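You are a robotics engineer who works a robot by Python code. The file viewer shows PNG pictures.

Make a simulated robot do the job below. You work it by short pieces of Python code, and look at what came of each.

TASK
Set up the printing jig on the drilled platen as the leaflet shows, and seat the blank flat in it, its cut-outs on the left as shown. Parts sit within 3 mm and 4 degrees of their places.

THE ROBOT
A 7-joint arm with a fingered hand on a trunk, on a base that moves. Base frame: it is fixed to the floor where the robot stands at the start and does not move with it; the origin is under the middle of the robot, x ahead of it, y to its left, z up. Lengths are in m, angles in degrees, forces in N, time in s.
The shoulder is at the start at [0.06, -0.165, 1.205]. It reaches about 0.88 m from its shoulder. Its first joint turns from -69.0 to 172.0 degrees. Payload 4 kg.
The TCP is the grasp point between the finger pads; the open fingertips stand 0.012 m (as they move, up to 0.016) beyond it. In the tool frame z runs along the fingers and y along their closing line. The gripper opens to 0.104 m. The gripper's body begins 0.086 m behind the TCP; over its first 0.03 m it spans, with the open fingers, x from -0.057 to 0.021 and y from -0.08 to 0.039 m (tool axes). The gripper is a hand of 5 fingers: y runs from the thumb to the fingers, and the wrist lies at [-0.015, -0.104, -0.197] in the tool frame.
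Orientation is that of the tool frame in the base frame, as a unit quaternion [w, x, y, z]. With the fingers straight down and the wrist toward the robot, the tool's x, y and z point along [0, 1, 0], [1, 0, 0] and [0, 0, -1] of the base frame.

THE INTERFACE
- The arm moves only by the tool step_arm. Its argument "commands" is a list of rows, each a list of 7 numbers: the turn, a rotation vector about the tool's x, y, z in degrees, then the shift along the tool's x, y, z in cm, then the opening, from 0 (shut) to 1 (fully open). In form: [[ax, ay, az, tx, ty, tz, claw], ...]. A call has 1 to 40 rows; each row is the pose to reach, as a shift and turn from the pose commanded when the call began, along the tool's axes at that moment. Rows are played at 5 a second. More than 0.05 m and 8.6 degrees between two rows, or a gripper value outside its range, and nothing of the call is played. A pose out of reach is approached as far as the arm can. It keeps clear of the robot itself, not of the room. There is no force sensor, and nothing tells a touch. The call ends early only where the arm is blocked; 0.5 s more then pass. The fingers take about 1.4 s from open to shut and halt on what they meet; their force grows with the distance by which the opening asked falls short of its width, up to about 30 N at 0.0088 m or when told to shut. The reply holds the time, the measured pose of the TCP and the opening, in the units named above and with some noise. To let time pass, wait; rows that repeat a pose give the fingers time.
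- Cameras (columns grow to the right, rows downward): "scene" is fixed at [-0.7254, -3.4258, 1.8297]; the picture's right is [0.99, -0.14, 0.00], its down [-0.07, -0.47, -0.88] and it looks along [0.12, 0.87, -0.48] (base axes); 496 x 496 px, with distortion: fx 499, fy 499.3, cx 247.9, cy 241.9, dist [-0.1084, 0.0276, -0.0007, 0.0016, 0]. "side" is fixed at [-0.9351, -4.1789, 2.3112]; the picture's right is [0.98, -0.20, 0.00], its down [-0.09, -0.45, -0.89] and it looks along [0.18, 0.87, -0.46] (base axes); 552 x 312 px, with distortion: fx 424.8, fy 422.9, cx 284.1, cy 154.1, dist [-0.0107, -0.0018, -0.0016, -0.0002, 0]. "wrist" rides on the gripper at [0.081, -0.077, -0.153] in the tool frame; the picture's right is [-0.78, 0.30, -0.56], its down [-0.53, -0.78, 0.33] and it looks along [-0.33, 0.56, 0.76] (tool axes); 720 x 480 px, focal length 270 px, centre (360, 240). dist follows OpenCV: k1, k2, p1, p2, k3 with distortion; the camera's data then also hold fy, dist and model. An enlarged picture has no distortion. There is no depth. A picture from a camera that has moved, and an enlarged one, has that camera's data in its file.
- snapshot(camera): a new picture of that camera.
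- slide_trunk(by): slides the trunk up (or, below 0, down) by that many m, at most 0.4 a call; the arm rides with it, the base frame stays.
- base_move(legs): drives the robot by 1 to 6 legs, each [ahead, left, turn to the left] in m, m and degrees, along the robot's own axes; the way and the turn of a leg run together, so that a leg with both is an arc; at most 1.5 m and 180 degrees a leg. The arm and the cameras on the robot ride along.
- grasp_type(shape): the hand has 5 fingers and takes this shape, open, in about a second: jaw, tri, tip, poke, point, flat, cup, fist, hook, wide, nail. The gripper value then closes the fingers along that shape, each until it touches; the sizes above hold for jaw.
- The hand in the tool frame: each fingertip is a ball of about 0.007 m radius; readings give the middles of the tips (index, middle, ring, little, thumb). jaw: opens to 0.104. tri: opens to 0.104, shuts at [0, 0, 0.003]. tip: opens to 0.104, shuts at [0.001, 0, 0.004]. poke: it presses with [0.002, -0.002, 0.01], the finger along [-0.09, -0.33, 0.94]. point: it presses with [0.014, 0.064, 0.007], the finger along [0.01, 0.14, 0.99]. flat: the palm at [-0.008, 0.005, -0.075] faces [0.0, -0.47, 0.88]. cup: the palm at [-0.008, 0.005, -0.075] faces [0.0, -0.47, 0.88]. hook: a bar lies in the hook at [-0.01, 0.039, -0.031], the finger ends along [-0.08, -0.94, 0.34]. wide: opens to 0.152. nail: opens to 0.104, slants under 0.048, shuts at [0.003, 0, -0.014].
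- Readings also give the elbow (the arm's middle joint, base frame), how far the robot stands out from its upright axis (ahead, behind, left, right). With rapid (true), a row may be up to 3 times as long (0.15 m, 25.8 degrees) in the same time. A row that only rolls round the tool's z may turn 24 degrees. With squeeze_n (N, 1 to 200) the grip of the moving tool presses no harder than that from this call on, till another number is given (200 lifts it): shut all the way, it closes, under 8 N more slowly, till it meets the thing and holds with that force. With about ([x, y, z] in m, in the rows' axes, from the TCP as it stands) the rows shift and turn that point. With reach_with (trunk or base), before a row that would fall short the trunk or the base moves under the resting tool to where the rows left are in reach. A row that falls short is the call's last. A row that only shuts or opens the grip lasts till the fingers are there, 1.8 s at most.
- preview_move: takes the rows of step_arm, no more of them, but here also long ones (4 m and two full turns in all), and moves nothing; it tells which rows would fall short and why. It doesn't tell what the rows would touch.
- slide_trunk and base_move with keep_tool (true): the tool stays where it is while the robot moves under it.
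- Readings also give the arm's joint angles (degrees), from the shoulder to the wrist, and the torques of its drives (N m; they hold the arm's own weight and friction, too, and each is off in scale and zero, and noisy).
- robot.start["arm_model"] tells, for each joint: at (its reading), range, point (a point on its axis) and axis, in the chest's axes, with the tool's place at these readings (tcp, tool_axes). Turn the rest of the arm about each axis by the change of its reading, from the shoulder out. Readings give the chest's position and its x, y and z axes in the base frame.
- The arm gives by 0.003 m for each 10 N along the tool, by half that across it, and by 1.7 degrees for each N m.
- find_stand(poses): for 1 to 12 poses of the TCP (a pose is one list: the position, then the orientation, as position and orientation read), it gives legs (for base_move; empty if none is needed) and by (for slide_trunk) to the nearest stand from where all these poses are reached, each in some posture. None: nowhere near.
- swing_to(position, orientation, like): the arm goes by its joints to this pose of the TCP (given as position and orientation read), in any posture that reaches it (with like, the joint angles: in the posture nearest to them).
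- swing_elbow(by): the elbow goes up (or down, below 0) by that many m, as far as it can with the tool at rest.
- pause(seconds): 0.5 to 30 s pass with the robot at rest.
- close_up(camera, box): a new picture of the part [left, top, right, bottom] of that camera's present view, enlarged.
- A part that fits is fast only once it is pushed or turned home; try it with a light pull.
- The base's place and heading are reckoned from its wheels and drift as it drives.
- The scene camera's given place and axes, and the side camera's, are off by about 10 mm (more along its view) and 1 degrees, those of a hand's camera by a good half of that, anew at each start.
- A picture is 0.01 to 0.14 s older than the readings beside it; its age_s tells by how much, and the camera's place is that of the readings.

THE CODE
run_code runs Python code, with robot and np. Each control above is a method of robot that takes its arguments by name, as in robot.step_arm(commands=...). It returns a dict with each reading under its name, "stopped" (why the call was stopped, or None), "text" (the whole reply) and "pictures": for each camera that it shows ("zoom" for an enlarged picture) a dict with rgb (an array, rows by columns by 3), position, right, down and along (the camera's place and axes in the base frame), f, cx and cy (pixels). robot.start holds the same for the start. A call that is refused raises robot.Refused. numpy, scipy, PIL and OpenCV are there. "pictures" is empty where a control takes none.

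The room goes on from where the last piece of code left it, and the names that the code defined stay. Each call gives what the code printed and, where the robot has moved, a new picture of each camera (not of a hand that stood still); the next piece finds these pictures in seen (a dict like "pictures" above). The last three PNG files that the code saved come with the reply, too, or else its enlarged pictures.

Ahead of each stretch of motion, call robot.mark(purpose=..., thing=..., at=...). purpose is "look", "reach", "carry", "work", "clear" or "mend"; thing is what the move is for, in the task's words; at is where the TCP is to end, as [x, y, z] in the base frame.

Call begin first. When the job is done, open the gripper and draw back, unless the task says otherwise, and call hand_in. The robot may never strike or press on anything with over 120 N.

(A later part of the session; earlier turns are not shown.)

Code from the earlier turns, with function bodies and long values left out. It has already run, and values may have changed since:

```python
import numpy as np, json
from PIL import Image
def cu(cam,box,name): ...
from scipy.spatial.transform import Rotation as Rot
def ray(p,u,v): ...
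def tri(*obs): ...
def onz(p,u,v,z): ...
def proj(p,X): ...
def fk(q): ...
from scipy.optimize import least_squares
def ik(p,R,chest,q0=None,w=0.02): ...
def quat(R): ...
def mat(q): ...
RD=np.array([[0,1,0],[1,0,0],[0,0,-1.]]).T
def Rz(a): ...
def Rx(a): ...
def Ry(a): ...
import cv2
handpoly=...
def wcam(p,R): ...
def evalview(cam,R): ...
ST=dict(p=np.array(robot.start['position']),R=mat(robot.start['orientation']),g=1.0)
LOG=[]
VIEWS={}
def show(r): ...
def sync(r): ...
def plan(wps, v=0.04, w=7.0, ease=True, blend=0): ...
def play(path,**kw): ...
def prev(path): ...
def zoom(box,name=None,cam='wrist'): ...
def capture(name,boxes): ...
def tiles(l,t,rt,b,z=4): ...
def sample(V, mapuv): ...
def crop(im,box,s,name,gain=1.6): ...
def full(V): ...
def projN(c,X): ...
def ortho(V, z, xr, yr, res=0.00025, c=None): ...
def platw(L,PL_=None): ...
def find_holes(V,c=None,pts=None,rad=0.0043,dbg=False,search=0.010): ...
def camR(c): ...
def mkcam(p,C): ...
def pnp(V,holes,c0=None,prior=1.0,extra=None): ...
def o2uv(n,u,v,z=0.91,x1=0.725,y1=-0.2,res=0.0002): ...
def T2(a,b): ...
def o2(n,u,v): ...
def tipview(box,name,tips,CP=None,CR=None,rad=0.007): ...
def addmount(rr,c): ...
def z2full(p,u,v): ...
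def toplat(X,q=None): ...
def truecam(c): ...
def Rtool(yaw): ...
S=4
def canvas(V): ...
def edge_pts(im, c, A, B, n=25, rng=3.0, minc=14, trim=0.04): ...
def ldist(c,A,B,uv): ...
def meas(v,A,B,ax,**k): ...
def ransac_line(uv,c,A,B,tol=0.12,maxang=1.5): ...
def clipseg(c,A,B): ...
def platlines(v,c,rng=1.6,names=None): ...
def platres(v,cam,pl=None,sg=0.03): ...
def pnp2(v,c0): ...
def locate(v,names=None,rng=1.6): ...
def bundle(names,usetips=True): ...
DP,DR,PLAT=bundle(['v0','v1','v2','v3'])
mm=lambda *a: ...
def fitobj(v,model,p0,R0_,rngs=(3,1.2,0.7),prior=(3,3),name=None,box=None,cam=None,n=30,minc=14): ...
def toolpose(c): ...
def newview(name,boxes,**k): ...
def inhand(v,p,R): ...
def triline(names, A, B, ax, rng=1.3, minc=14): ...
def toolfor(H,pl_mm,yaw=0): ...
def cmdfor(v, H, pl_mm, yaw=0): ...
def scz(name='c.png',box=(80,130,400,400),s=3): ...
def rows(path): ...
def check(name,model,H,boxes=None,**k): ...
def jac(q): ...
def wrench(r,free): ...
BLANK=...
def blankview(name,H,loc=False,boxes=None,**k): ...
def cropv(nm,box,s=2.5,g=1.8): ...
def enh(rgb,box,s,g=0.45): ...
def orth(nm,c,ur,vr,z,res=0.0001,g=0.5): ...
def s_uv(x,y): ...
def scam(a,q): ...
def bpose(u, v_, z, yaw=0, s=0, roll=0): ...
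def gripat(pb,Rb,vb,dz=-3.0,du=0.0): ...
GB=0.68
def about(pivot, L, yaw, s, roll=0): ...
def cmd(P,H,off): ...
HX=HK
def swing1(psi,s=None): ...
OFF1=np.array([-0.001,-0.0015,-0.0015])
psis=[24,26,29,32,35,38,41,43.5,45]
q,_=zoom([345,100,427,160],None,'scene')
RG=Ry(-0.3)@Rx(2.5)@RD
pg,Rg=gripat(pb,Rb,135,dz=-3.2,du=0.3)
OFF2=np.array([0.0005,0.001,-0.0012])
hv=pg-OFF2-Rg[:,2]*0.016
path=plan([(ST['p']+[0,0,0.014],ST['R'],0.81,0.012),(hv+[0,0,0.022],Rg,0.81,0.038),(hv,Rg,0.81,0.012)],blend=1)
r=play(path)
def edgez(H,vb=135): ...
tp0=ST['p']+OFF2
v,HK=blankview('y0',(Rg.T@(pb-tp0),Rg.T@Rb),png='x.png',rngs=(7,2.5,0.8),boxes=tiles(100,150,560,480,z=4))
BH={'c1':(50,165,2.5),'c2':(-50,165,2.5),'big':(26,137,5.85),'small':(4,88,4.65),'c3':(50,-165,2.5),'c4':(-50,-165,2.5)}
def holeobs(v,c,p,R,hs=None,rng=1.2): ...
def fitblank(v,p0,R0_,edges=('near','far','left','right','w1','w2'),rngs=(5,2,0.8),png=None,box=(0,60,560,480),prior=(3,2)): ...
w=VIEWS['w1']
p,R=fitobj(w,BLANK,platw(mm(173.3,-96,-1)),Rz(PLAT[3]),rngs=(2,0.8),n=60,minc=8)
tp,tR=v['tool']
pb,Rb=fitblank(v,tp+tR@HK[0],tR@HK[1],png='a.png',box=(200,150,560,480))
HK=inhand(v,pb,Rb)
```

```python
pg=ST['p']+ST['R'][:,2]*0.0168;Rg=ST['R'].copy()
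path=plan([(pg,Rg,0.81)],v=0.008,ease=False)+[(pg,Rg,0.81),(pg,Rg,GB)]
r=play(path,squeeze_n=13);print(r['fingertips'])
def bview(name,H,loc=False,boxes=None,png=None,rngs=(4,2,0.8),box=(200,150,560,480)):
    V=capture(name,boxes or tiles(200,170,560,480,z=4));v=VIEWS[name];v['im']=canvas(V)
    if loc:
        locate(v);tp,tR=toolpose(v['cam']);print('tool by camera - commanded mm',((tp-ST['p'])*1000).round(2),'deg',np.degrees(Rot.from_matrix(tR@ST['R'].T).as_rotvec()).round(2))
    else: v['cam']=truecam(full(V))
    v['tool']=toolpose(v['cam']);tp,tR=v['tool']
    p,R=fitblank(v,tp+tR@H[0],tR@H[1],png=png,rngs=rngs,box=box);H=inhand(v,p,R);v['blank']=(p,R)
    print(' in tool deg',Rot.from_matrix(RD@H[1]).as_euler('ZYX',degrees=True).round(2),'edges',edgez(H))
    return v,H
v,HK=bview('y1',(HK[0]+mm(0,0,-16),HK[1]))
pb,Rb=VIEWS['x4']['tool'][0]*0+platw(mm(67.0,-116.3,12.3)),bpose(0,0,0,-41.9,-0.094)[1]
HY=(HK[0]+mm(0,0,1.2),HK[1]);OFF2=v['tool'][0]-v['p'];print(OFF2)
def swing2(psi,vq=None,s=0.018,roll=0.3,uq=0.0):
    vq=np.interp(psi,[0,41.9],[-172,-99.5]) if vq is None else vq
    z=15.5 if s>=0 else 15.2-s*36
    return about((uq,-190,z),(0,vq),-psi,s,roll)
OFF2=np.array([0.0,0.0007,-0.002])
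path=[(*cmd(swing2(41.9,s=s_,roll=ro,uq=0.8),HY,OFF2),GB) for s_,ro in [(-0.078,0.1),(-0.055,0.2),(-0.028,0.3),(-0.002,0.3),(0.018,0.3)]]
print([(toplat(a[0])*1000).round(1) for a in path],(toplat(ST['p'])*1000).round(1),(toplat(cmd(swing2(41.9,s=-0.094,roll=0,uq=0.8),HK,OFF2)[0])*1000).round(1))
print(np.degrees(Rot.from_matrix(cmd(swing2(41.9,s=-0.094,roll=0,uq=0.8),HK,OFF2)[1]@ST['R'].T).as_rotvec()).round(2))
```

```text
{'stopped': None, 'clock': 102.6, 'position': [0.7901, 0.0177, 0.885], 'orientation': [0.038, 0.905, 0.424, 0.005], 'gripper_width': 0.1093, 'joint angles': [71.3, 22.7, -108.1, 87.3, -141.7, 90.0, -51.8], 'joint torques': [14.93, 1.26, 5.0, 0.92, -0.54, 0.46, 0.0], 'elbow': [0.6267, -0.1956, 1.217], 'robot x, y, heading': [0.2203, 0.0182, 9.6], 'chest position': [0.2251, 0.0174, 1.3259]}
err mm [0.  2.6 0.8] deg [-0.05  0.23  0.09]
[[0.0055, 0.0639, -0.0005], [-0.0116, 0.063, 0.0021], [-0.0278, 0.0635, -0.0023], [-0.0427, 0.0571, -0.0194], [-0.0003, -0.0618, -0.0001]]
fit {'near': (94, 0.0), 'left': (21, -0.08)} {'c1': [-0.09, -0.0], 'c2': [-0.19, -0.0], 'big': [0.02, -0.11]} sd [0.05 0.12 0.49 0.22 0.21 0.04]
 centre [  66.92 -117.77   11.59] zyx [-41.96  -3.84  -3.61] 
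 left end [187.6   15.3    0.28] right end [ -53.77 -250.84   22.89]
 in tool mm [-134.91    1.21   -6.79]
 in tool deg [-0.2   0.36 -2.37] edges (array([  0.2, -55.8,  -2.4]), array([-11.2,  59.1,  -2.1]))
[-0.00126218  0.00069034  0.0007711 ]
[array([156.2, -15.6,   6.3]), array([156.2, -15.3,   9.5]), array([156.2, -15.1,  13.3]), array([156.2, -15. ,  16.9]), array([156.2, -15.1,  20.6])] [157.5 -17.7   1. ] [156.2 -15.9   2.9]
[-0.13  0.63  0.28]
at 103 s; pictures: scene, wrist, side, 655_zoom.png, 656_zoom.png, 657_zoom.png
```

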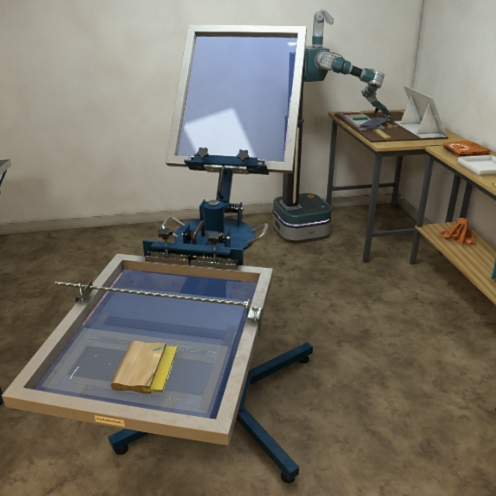

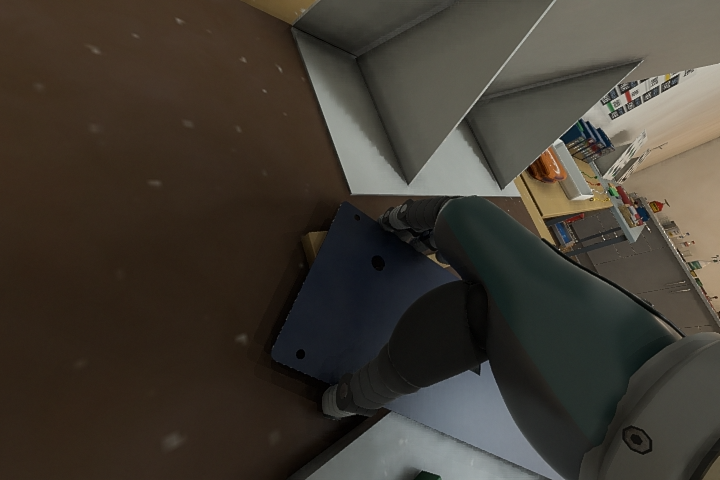

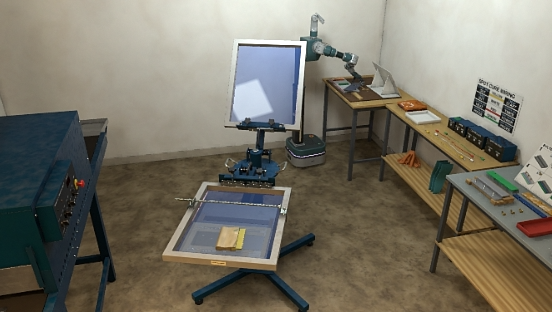

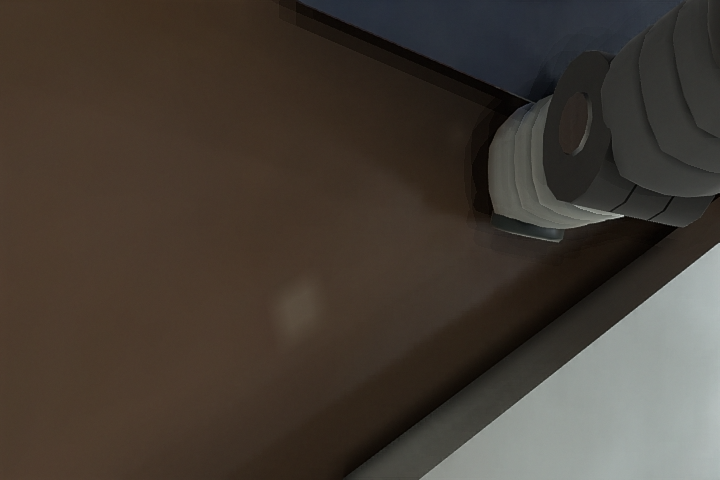

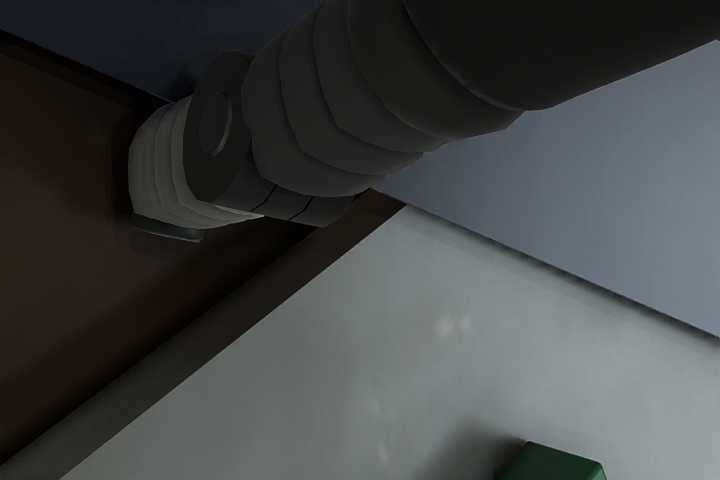

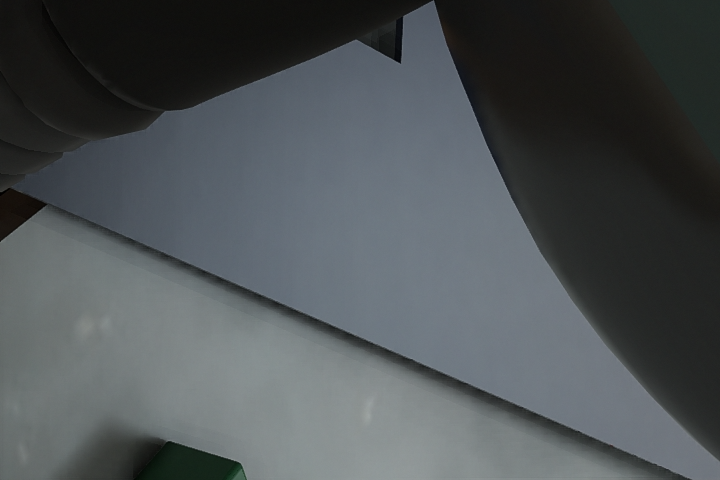

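```python
OFF2=np.array([-0.0010,0.0020,-0.002])
robot.mark(purpose='carry',thing='blank',at=[float(x) for x in cmd(bpose(0,0,14),HY,0)[0]])
path=[(*cmd(swing2(41.9,s=s_,roll=ro,uq=0.8),HY,OFF2),GB) for s_,ro in [(-0.082,0.1),(-0.06,0.2),(-0.034,0.3),(-0.008,0.3),(0.008,0.3),(0.018,0.3)]]
r=play(path);print(r['fingertips'])
v,HK=bview('y2',HY,png='a.png')
q,_=zoom([345,100,427,160],None,'scene');Image.fromarray(np.clip(q['rgb'][100:400]*1.5,0,255).astype(np.uint8)).resize((1240,750),Image.LANCZOS).save('c.png')
```

```text
{'stopped': None, 'clock': 104.3, 'position': [0.7914, 0.0161, 0.9029], 'orientation': [-0.011, 0.905, 0.425, 0.024], 'gripper_width': 0.1091, 'joint angles': [72.6, 27.4, -105.7, 92.4, -140.7, 86.9, -51.1], 'joint torques': [16.95, -0.32, 6.87, 1.27, -1.0, 0.63, -0.04], 'elbow': [0.6211, -0.2191, 1.2277], 'robot x, y, heading': [0.2204, 0.0182, 9.5], 'chest position': [0.2263, 0.0181, 1.3244]}
err mm [ 1.7 -0.3 -0.9] deg [-0.12  0.03  0.  ]
[[0.0055, 0.0639, -0.0005], [-0.0116, 0.063, 0.0021], [-0.0278, 0.0631, -0.0026], [-0.0427, 0.0571, -0.0194], [-0.0007, -0.0618, 0.0]]
fit {'near': (97, -0.02), 'left': (22, 0.02)} {'c1': [-0.02, -0.01], 'c2': [0.04, 0.16], 'big': [-0.01, -0.01]} sd [0.05 0.06 0.48 0.13 0.15 0.03]
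 centre [  68.74 -116.32   15.  ] zyx [-42.31  -0.64   0.75] 
 left end [189.86  16.81  17.37] right end [ -52.39 -249.45   12.64]
 in tool mm [-134.83    0.47   -4.05]
 in tool deg [-0.49 -0.78 -2.25] edges (array([  0.6, -55.8,   1.2]), array([-11.4,  59.1,  -0.8]))
at 104 s; pictures: scene, wrist, side, a.png, c.png
```

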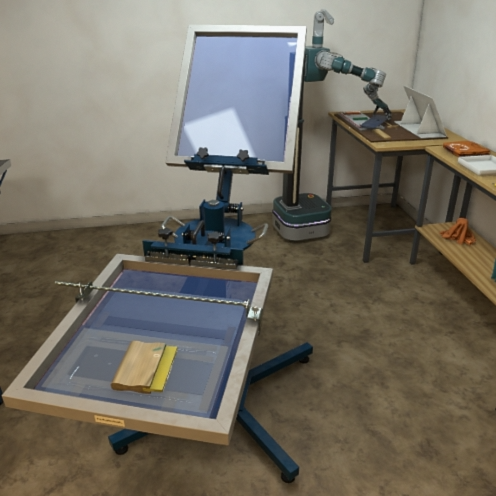

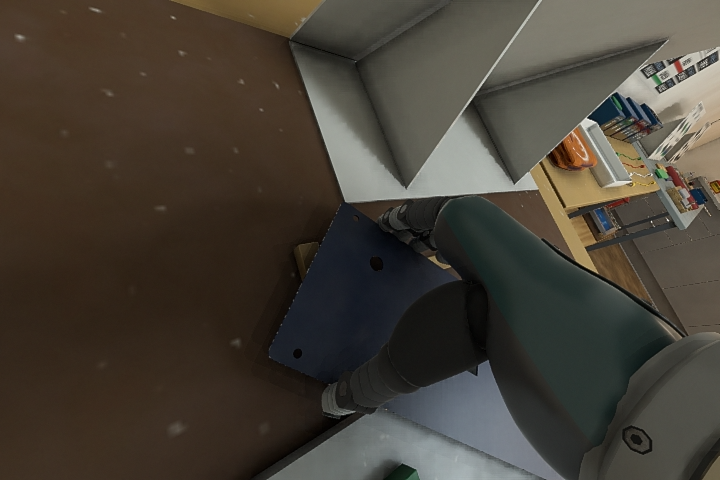

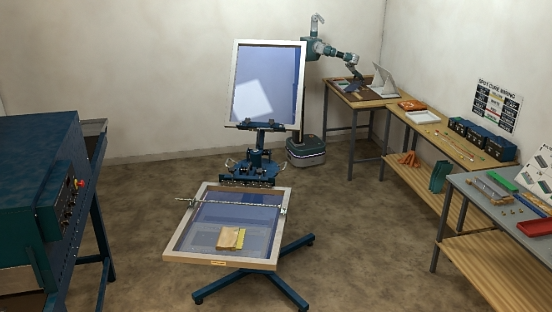

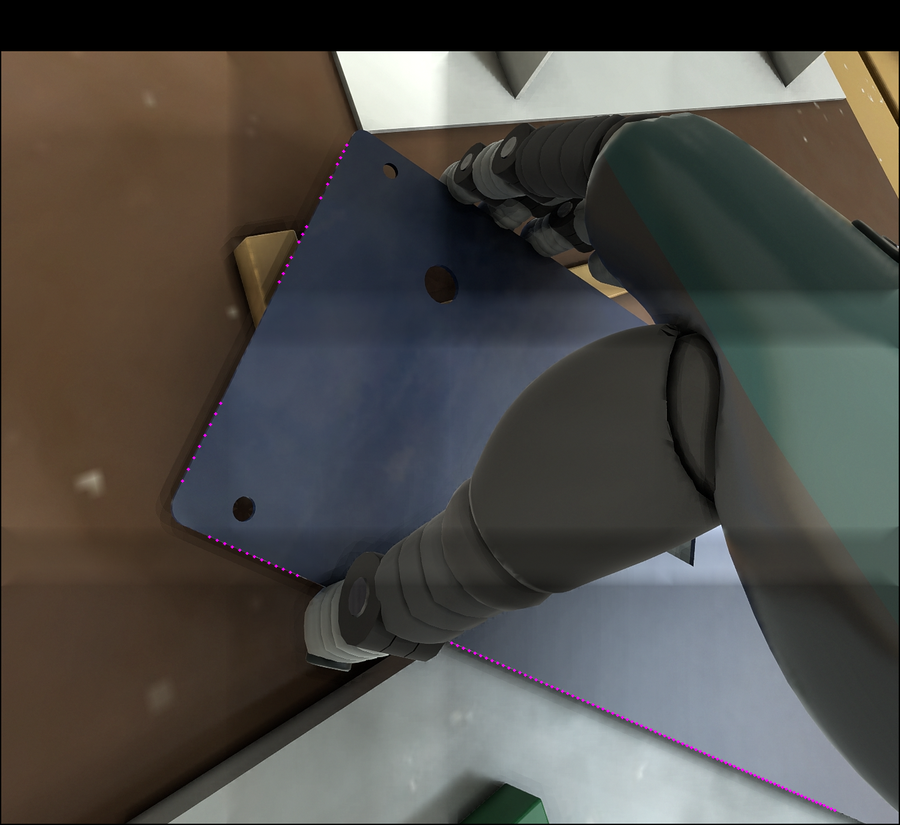

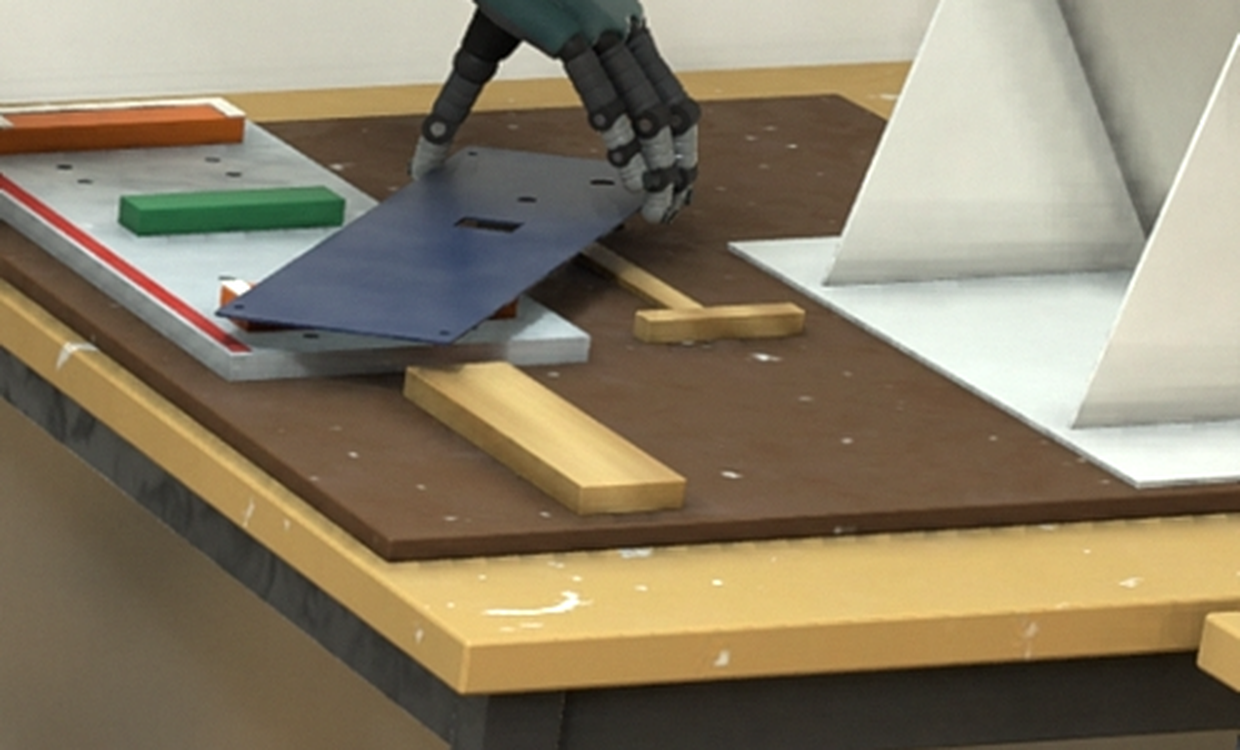

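```python
import inspect
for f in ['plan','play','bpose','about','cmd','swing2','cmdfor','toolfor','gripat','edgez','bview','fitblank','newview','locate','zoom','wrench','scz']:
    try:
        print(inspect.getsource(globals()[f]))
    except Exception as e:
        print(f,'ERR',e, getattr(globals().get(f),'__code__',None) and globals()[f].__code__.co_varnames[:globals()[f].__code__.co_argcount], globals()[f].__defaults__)
print(ST, HK, OFF2, GB)
```

```text
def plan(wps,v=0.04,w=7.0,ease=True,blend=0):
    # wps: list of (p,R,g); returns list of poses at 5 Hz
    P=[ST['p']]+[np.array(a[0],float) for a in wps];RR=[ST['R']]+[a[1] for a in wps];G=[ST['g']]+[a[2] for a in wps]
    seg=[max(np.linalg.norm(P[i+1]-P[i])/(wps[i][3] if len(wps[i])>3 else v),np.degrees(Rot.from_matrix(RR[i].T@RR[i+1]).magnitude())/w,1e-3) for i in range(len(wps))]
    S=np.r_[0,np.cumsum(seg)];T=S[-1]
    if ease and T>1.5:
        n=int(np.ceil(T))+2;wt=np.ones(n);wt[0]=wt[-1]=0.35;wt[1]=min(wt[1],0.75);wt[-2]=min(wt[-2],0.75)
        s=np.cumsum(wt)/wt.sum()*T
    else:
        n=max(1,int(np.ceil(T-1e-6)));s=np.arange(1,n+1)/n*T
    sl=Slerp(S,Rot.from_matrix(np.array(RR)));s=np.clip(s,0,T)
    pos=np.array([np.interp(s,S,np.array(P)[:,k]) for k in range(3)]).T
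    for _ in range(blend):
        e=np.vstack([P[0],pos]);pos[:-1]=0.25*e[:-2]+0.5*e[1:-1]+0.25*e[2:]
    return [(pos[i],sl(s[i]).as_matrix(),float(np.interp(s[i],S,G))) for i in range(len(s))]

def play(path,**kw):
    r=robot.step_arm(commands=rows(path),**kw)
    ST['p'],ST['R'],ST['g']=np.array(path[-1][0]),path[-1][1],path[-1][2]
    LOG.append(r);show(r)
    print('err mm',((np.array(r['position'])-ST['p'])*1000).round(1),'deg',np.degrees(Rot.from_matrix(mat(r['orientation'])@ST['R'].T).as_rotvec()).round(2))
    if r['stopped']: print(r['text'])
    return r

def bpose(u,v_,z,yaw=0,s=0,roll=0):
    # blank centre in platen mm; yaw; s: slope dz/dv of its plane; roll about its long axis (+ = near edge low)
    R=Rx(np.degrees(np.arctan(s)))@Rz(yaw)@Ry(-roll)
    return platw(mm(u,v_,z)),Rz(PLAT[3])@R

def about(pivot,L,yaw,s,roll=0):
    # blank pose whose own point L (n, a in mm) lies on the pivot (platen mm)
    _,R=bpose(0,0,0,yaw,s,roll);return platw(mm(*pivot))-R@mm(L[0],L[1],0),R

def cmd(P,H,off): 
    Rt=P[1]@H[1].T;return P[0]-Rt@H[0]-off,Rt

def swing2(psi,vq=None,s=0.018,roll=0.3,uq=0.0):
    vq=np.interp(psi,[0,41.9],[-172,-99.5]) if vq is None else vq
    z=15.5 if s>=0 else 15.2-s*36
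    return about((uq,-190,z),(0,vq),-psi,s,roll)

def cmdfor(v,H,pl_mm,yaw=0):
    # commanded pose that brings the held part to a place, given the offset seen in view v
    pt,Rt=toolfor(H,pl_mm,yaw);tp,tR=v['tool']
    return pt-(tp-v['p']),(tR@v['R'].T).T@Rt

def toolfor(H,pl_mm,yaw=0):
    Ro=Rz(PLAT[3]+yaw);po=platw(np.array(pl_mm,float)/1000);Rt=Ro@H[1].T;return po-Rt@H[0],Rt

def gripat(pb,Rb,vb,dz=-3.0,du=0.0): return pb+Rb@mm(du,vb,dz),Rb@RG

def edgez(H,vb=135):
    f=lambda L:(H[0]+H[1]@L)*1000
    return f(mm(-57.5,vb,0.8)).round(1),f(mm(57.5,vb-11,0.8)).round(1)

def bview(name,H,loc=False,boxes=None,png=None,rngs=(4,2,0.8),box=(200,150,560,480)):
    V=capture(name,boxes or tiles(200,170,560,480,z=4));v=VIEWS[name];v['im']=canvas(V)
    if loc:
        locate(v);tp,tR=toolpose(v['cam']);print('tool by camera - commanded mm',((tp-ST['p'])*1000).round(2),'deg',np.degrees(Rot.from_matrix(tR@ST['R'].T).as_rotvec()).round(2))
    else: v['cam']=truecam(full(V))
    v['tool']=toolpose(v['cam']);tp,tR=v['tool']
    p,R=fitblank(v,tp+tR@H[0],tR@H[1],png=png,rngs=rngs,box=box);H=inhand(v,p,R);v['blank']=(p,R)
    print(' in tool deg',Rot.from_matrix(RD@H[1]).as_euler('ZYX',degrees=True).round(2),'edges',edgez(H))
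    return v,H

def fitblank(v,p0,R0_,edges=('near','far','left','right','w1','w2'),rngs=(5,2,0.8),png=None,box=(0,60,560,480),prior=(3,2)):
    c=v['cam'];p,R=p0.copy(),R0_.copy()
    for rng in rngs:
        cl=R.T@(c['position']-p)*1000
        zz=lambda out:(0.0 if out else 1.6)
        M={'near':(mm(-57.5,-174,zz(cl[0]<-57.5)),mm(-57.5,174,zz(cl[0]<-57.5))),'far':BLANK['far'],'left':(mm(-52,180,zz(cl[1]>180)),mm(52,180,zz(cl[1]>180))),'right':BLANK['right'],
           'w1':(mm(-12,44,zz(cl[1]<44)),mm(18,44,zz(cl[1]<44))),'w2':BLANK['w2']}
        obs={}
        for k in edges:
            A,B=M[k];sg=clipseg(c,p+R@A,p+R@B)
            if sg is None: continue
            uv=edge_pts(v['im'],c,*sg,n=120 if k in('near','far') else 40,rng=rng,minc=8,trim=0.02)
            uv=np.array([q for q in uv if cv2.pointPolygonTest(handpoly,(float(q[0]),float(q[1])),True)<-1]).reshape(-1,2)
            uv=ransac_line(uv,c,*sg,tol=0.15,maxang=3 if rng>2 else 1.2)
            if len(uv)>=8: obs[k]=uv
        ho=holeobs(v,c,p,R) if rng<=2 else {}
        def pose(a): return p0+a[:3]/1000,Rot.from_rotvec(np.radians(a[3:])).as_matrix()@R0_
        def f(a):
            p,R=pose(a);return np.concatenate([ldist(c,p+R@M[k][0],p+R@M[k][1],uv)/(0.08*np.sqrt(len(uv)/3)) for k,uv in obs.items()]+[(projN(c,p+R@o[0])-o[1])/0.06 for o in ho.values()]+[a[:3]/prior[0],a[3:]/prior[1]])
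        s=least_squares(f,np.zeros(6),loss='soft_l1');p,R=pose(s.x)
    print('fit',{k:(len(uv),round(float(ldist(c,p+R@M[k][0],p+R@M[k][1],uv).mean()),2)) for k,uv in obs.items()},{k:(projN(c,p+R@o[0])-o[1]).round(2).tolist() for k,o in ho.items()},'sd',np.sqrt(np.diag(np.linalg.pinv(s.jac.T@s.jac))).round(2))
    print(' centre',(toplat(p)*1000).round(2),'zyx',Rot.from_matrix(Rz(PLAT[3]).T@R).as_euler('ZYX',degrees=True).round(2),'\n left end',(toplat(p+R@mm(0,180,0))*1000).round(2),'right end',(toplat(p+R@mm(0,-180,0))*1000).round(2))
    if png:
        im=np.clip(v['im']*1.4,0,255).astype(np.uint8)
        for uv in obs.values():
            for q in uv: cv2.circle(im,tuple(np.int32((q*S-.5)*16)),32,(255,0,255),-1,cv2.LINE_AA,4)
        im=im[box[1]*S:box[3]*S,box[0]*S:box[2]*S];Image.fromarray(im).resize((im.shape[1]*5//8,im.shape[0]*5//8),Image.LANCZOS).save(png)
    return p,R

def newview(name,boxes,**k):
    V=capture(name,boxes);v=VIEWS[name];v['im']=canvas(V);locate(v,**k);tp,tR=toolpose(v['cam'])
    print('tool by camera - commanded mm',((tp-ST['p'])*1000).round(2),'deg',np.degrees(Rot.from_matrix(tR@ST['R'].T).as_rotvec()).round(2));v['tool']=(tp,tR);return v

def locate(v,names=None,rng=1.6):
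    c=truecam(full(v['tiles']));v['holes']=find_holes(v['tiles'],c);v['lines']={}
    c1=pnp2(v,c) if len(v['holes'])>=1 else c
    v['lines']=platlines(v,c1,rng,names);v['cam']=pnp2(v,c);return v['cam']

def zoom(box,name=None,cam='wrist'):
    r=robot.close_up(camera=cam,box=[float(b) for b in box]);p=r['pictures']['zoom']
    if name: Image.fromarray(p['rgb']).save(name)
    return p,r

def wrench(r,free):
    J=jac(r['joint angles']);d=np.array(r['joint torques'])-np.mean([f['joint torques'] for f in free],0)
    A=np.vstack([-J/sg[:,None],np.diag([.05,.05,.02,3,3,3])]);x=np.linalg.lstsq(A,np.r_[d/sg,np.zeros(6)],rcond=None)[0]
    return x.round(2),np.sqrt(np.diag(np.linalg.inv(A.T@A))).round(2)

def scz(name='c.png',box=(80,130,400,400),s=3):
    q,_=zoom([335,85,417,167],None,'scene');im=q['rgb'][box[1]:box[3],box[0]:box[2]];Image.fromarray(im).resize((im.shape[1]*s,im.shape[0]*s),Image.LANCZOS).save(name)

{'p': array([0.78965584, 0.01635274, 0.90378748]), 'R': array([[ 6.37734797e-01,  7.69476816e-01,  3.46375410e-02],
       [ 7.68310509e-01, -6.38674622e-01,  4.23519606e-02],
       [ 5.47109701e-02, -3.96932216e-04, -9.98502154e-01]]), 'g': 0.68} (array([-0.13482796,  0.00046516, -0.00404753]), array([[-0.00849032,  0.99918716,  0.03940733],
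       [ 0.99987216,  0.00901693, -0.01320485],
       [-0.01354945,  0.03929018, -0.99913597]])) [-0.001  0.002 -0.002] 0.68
at 104 s; pictures: none, as the robot has not moved
```

```python
r=robot.snapshot(camera='wrist');Image.fromarray(r['pictures']['wrist']['rgb']).save('a.png')
q,_=zoom([345,100,427,160],None,'scene');im=q['rgb'];Image.fromarray(im).resize((im.shape[1]*2,im.shape[0]*2),Image.LANCZOS).save('b.png')
v,H=bview('y3',HK,loc=True,png='c.png')
print(H)
```

```text
Traceback (most recent call last):
  File "code25", line 45, in locate
    v['lines']=platlines(v,c1,rng,names);v['cam']=pnp2(v,c);return v['cam']
                                                  ~~~~^^^^^
  File "code25", line 38, in pnp2
    s=least_squares(lambda a:np.r_[platres(v,cam(a)),a[:3]/2,a[3:]/0.3],np.zeros(6),loss='soft_l1')
  File "code25", line 38, in <lambda>
    s=least_squares(lambda a:np.r_[platres(v,cam(a)),a[:3]/2,a[3:]/0.3],np.zeros(6),loss='soft_l1')
                                   ~~~~~~~^^^^^^^^^^
  File "code25", line 34, in platres
    return np.concatenate(res)
           ~~~~~~~~~~~~~~^^^^^
ValueError: need at least one array to concatenate
at 104 s; pictures: a.png, b.png
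```

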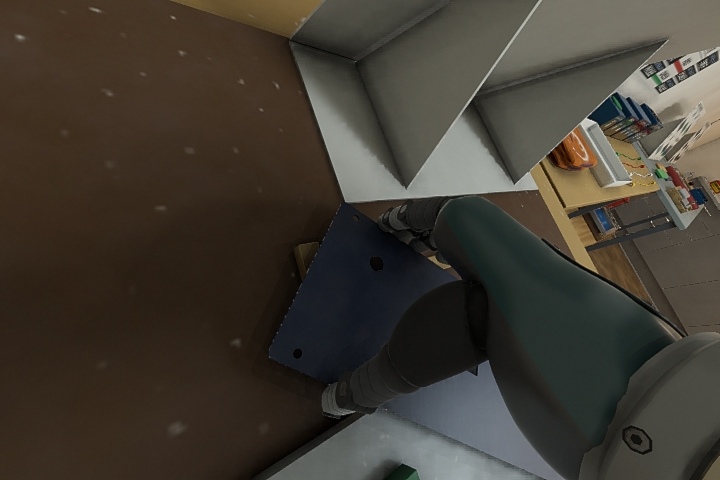

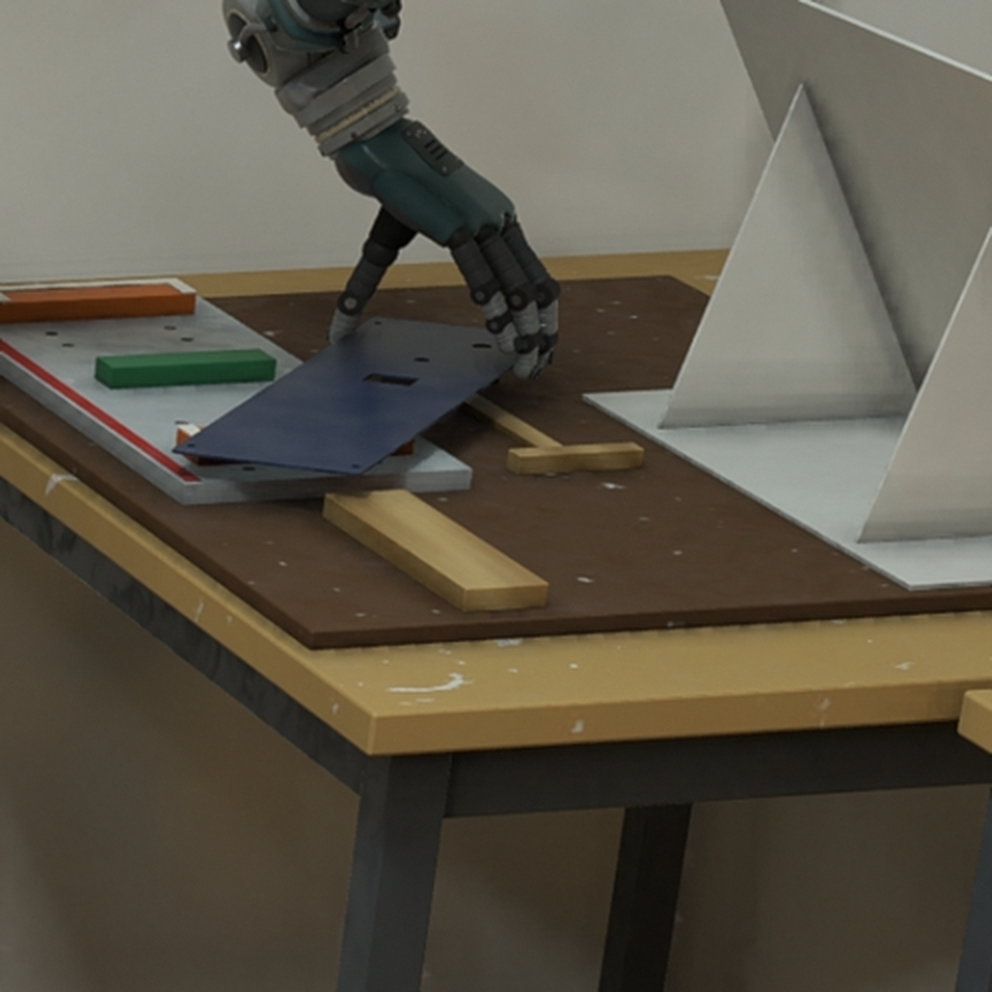

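```python
v,H=bview('y3',HK,loc=False,png='c.png')
print(H)
print('tool meas',toplat(v['tool'][0])*1000,'cmd',toplat(ST['p'])*1000)
for s_,roll in [(0.018,0.3),(0.025,0),(0.03,0)]:
    p,R=cmd(swing2(41.9,s=s_,roll=roll),H,OFF2)
    print(s_,roll,(toplat(p)*1000).round(1),np.degrees(Rot.from_matrix(ST['R'].T@R).as_rotvec()).round(2))
print(toplat(swing2(41.9)[0])*1000)
zoom([300,370,380,440],'a.png');zoom([360,180,450,270],'b.png')
```

```text
fit {'near': (97, -0.02), 'left': (23, 0.03)} {'c1': [-0.01, -0.02], 'c2': [0.04, 0.15], 'big': [-0.01, 0.01]} sd [0.05 0.06 0.47 0.13 0.15 0.03]
 centre [  68.75 -116.33   14.88] zyx [-42.3   -0.64   0.8 ] 
 left end [189.87  16.81  17.38] right end [ -52.37 -249.46   12.38]
 in tool mm [-134.83    0.48   -3.92]
 in tool deg [-0.48 -0.77 -2.21] edges (array([  0.6, -55.8,   1.3]), array([-11.4,  59.1,  -0.7]))
(array([-0.13482939,  0.00047921, -0.00392131]), array([[-0.00843475,  0.99921822,  0.03862396],
       [ 0.99987316,  0.00894952, -0.01317427],
       [-0.01350964,  0.03850794, -0.99916697]]))
tool meas [158.24194411 -15.4523239   18.02974802] cmd [157.12354895 -16.40811813  20.63141933]
0.018 0.3 [156.2 -16.5  21.9] [ 1.13 -0.15 -0.28]
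0.025 0 [156.2 -16.6  23.2] [ 1.7   0.15 -0.26]
0.03 0 [156.2 -16.6  24.1] [ 1.89  0.36 -0.25]
[  66.44933927 -115.95299579   16.83284608]
at 104 s; pictures: c.png, a.png, b.png
```

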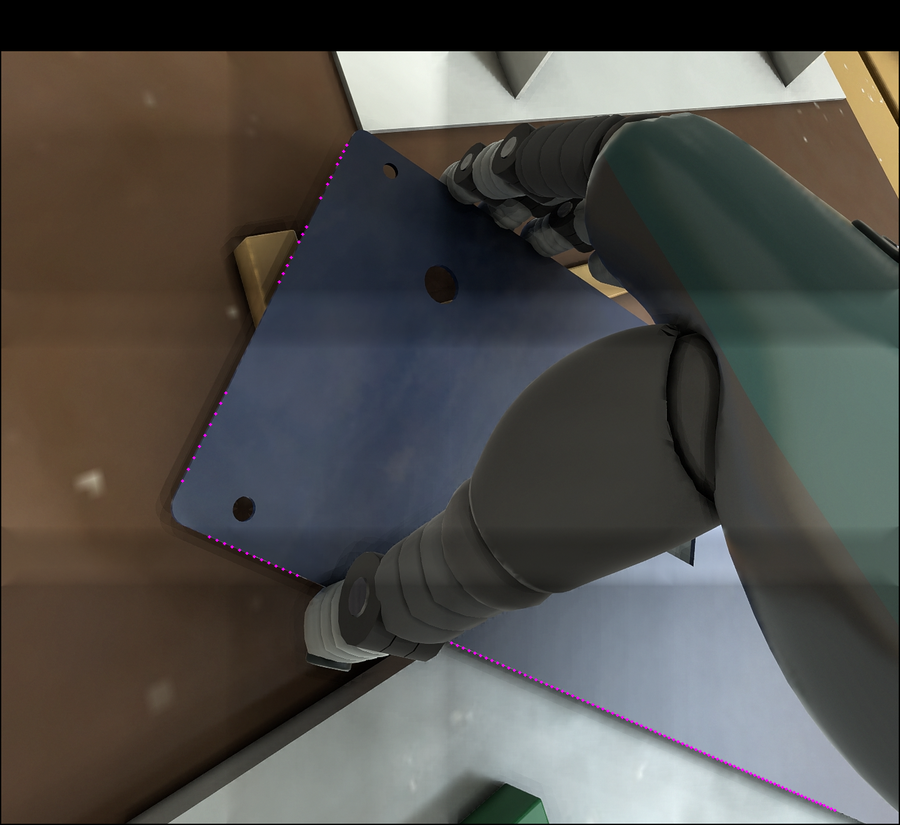

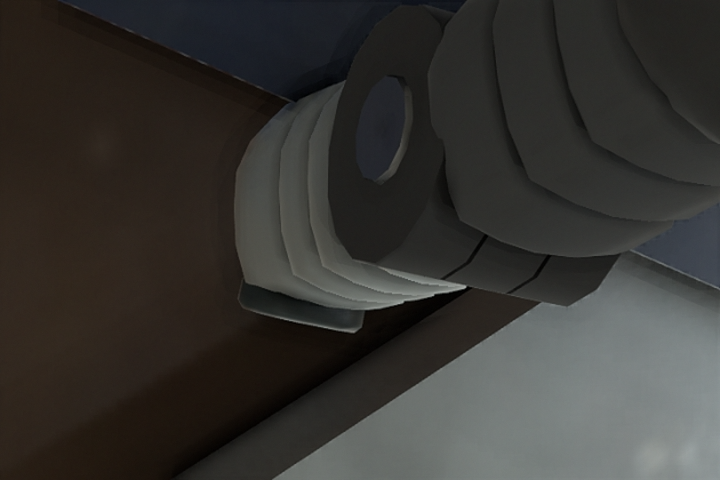

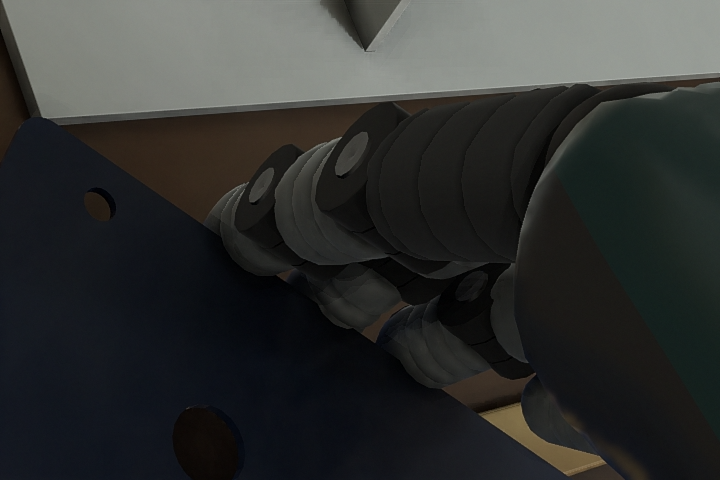

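```python
HK=H
OFF2=np.array([0.0008,0.001,-0.0024])
def sw3(psi,vq=None,s=0.021,roll=1.0,uq=0):
    P=swing2(psi,vq,s,roll,uq);return P[0]+mm(0,0,0.5),P[1]
psis=[41.2,39.3,36.6,33.6,30.6,27.6,24.6,21.6,18.9,17,16.3]
path=[]
for i,ps in enumerate(psis):
    k=min(1,(i+1)/3)
    p,R=cmd(sw3(ps,s=0.008+k*0.013,roll=1.2-0.2*k,uq=2*max(0,1-i/5)),HK,OFF2);path.append((p,R,GB))
last=(ST['p'],ST['R'])
for p,R,g in path:
    print((toplat(p)*1000).round(1),np.degrees(Rot.from_matrix(last[1].T@R).as_rotvec()).round(2));last=(p,R)
print(prev(path))
```

```text
[155.1 -12.6  21.9] [ 0.11 -0.4  -1.02]
[150.8  -5.1  22.8] [ 0.3   0.2  -1.89]
[144.2   5.5  23.8] [ 0.32  0.21 -2.69]
[136.2  17.1  24. ] [ 0.12  0.01 -3.  ]
[127.4  28.4  24.3] [ 0.12  0.01 -3.  ]
[117.7  39.4  24.5] [ 0.12  0.01 -3.  ]
[107.7  50.   24.7] [ 0.12  0.01 -3.  ]
[96.8 60.1 24.9] [ 0.12  0.01 -3.  ]
[86.4 68.9 25.1] [ 0.1   0.01 -2.7 ]
[78.7 74.8 25.2] [ 0.07  0.01 -1.9 ]
[75.8 76.9 25.3] [ 0.03  0.   -0.7 ]
every row is in reach
fingertips at the last pose, as now bent (base frame): [[0.769, 0.097, 0.908], [0.764, 0.081, 0.905], [0.761, 0.064, 0.908], [0.75, 0.051, 0.924], [0.645, 0.122, 0.906]]
None
at 104 s; pictures: scene, wrist, side
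```

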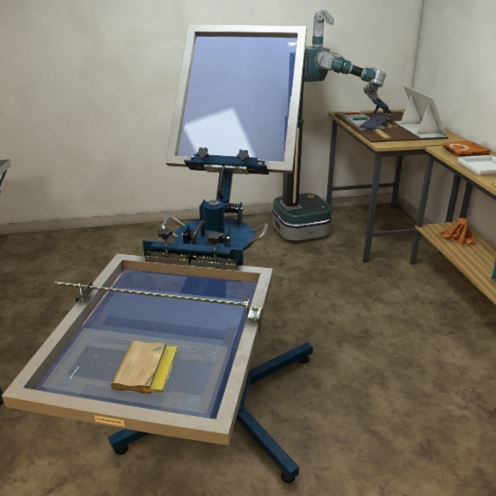

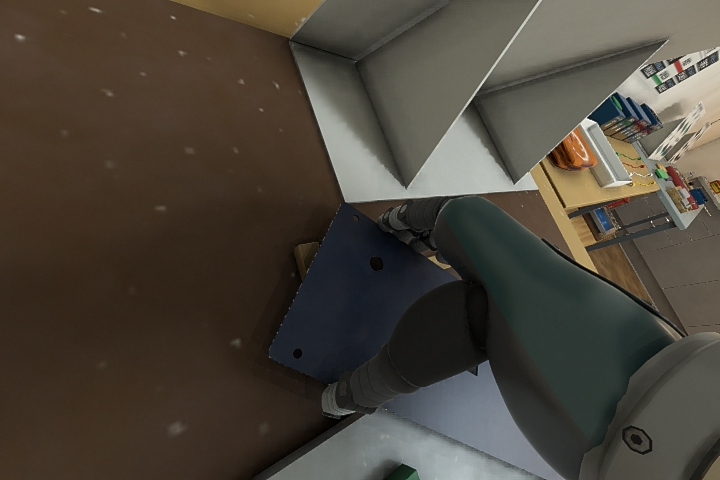

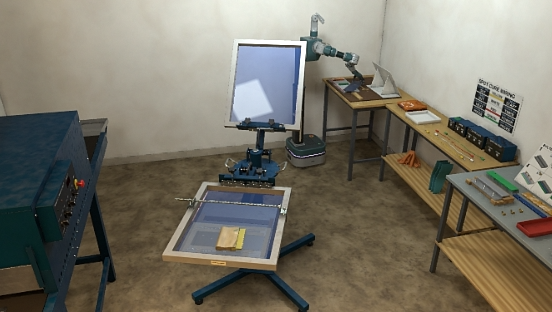

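```python
robot.mark(purpose='carry',thing='blank',at=[float(x) for x in path[-1][0]])
r=play(path)
try:
    v,H=bview('z1',HK,loc=False,png='c.png')
    v,H=bview('z1',H,loc=True,png='c.png')
except Exception as e: print(e)
q,_=zoom([345,100,427,160],None,'scene');im=q['rgb'];Image.fromarray(im).resize((im.shape[1]*2,im.shape[0]*2),Image.LANCZOS).save('b.png')
```

```text
{'stopped': None, 'clock': 107.0, 'position': [0.7058, 0.1066, 0.9072], 'orientation': [-0.018, 0.787, 0.616, 0.022], 'gripper_width': 0.0957, 'joint angles': [73.3, 21.7, -110.9, 104.8, -148.3, 84.5, -56.6], 'joint torques': [14.51, -0.35, 6.22, 1.69, -0.58, 0.31, -0.04], 'elbow': [0.6293, -0.187, 1.2267], 'robot x, y, heading': [0.2204, 0.0182, 9.5], 'chest position': [0.2249, 0.0168, 1.326]}
err mm [ 0.8 -0.1 -1.2] deg [-0.1   0.01 -0.13]
fit {} {} sd [3. 3. 3. 2. 2. 2.]
 centre [ 40.85 -53.49  19.78] zyx [-16.41  -0.58   1.14] 
 left end [ 91.64 119.16  23.35] right end [  -9.95 -226.14   16.21]
 in tool mm [-134.83    0.48   -3.92]
 in tool deg [-0.48 -0.77 -2.21] edges (array([  0.6, -55.8,   1.3]), array([-11.4,  59.1,  -0.7]))
pnp holes [2, 3] lines {} 
 shift [-0.64  0.96  0.9   0.01  0.04 -0.02] sd [0.87 0.77 0.6  0.27 0.28 0.05] cost 0.3
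pnp holes [2, 3] lines {'far': (15, 0.01)} 
 shift [-0.36  1.02  0.85 -0.01  0.12 -0.02] sd [0.61 0.45 0.36 0.15 0.2  0.05] cost 0.4
tool by camera - commanded mm [ 0.94  0.5  -0.61] deg [ 0.    0.19 -0.12]
fit {} {} sd [3. 3. 3. 2. 2. 2.]
 centre [ 40.21 -52.45  20.79] zyx [-16.43  -0.47   1.11] 
 left end [ 91.09 120.18  24.27] right end [ -10.68 -225.07   17.31]
 in tool mm [-134.83    0.48   -3.92]
 in tool deg [-0.48 -0.77 -2.21] edges (array([  0.6, -55.8,   1.3]), array([-11.4,  59.1,  -0.7]))
at 115 s; pictures: scene, wrist, side, c.png, b.png
```

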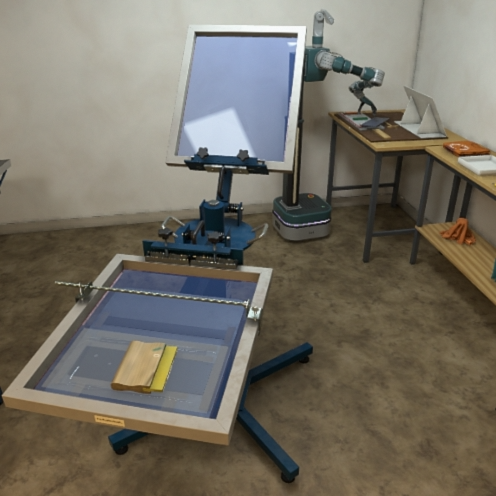

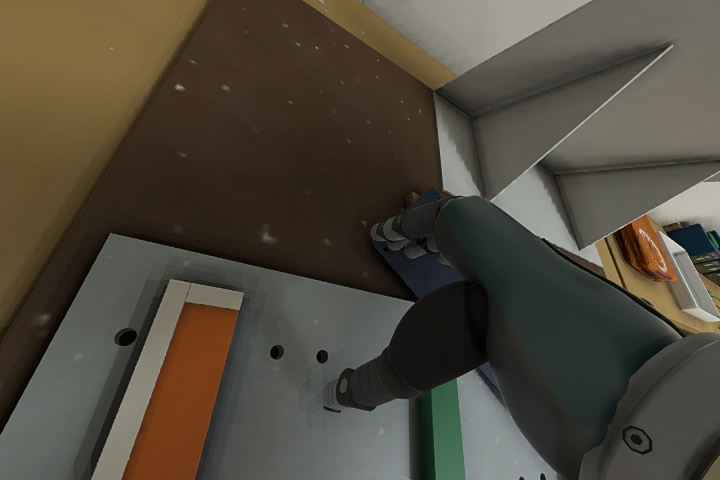

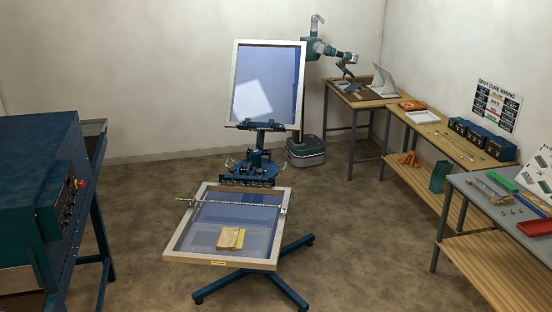

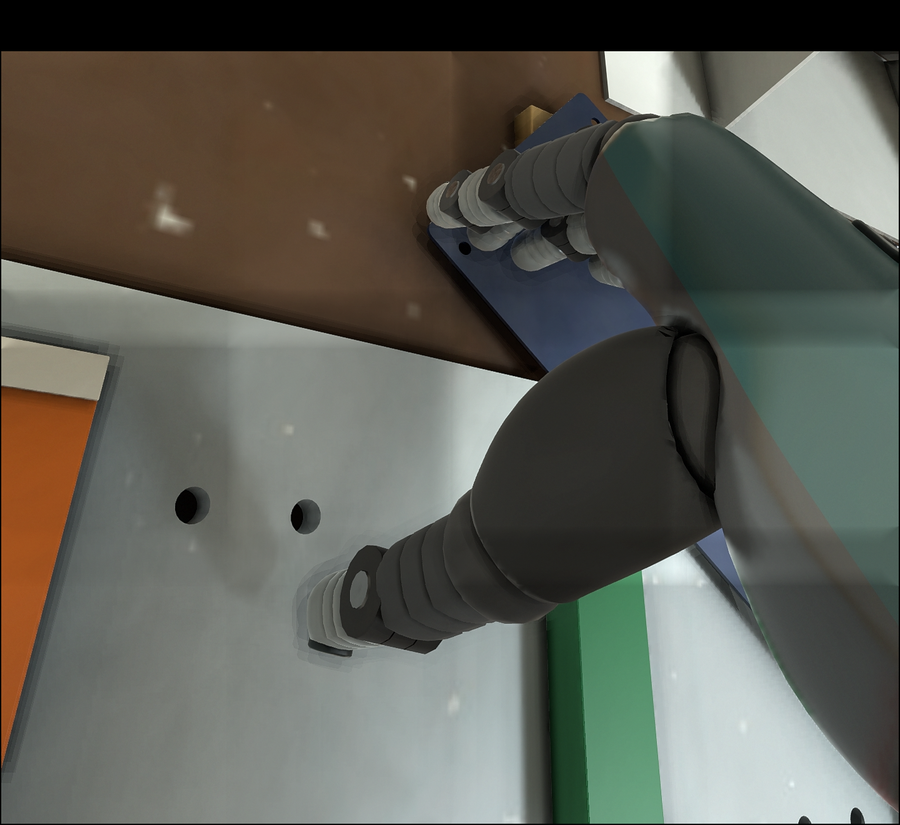

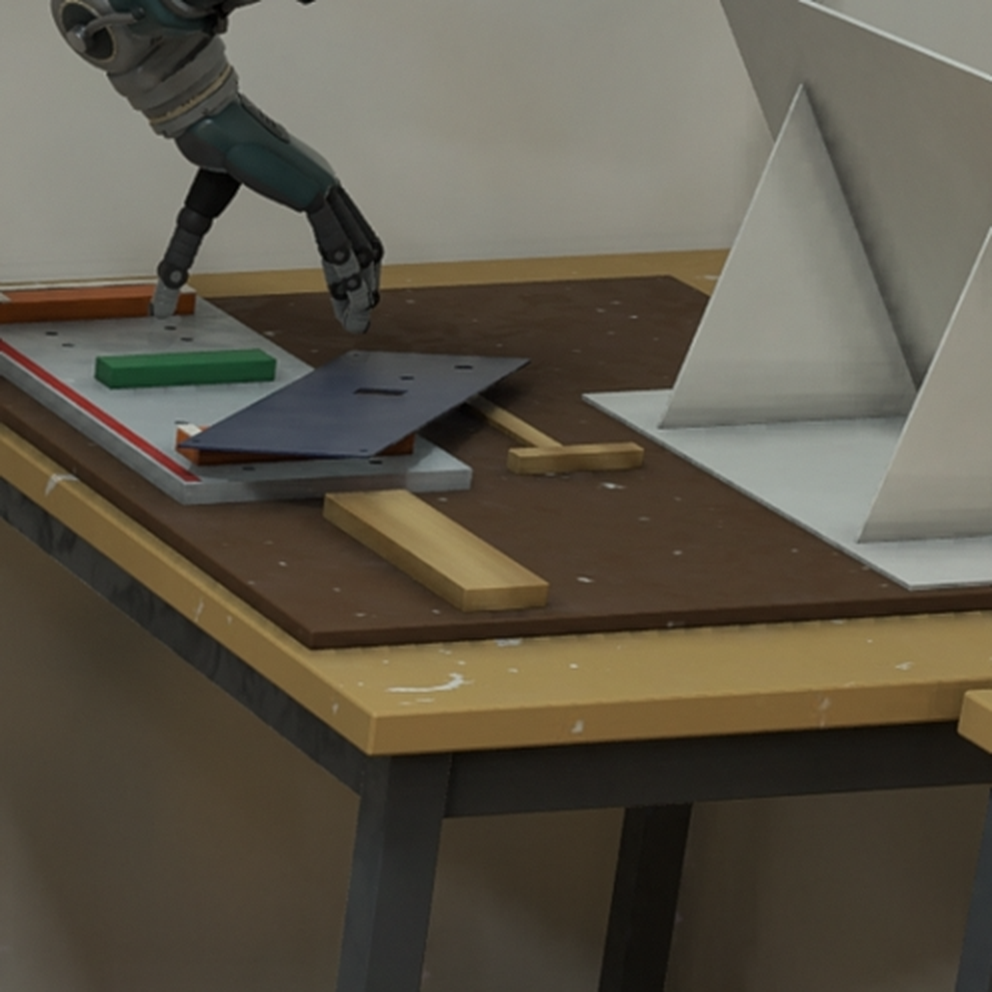

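```python
print(BLANK)
print(Rot.from_matrix(RD@RG.T).as_euler('ZYX',degrees=True), RG, HY)
for k in VIEWS:
    v=VIEWS[k]
    if 'blank' in v:
        p,R=v['blank'];print(k,(toplat(p)*1000).round(1),Rot.from_matrix(Rz(PLAT[3]).T@R).as_euler('ZYX',degrees=True).round(2))
for r_ in LOG[-14:]: print(r_['clock'],(toplat(np.array(r_['position']))*1000).round(1),r_['gripper_width'])
zoom([360,170,480,320],'a.png');zoom([440,330,560,450],'b.png')
q,_=zoom([352,108,402,142],None,'scene');im=q['rgb'];Image.fromarray(im).resize((im.shape[1]*2,im.shape[0]*2),Image.LANCZOS).save('c.png')
```

```text
{'near': (array([-0.0575, -0.174 ,  0.0008]), array([-0.0575,  0.174 ,  0.0008])), 'far': (array([ 0.0575, -0.174 ,  0.0016]), array([0.0575, 0.174 , 0.0016])), 'left': (array([-0.052 ,  0.18  ,  0.0016]), array([0.052 , 0.18  , 0.0016])), 'right': (array([-0.052 , -0.18  ,  0.0016]), array([ 0.052 , -0.18  ,  0.0016])), 'w1': (array([-0.012 ,  0.044 ,  0.0016]), array([0.018 , 0.044 , 0.0016])), 'w2': (array([-0.012 ,  0.024 ,  0.0016]), array([-0.012 ,  0.044 ,  0.0016]))}
[-0.01308594  0.29971446 -2.50003423] [[-2.28389535e-04  9.99986292e-01  5.23098035e-03]
 [ 9.99048222e-01  0.00000000e+00  4.36193874e-02]
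 [ 4.36187894e-02  5.23596383e-03 -9.99034527e-01]] (array([-0.13490777,  0.00120623, -0.00559122]), array([[-0.00351224,  0.99914029,  0.04130788],
       [ 0.99997459,  0.0032529 ,  0.0063438 ],
       [ 0.00620397,  0.04132911, -0.99912633]]))
y1 [  66.9 -117.8   11.6] [-41.96  -3.84  -3.61]
y2 [  68.7 -116.3   15. ] [-42.31  -0.64   0.75]
y3 [  68.7 -116.3   14.9] [-42.3   -0.64   0.8 ]
z1 [ 40.2 -52.4  20.8] [-16.43  -0.47   1.11]
81.9 [172.1 -90.7  -5. ] 0.1195
82.6 [173.2 -89.8  -3.4] 0.1147
83.3 [171.9 -90.6  -0.6] 0.1115
84.2 [172.5 -89.6   3.3] 0.111
86.1 [172.5 -90.1  -0.4] 0.1246
88.5 [ 167.5 -240.2    8.5] 0.1202
90.2 [ 169.2 -237.6   -2.4] 0.1115
91.4 [ 168.7 -238.7    9.4] 0.1094
94.9 [  65.  -247.7   38.4] 0.1099
97.3 [ -38.  -212.3   35.4] 0.0947
100.4 [156.5 -15.9  15.7] 0.1237
102.6 [157.6 -15.1   1.8] 0.1093
104.3 [158.9 -16.7  19.7] 0.1091
107.0 [76.5 76.7 24. ] 0.0957
at 118 s; pictures: a.png, b.png, c.png
```

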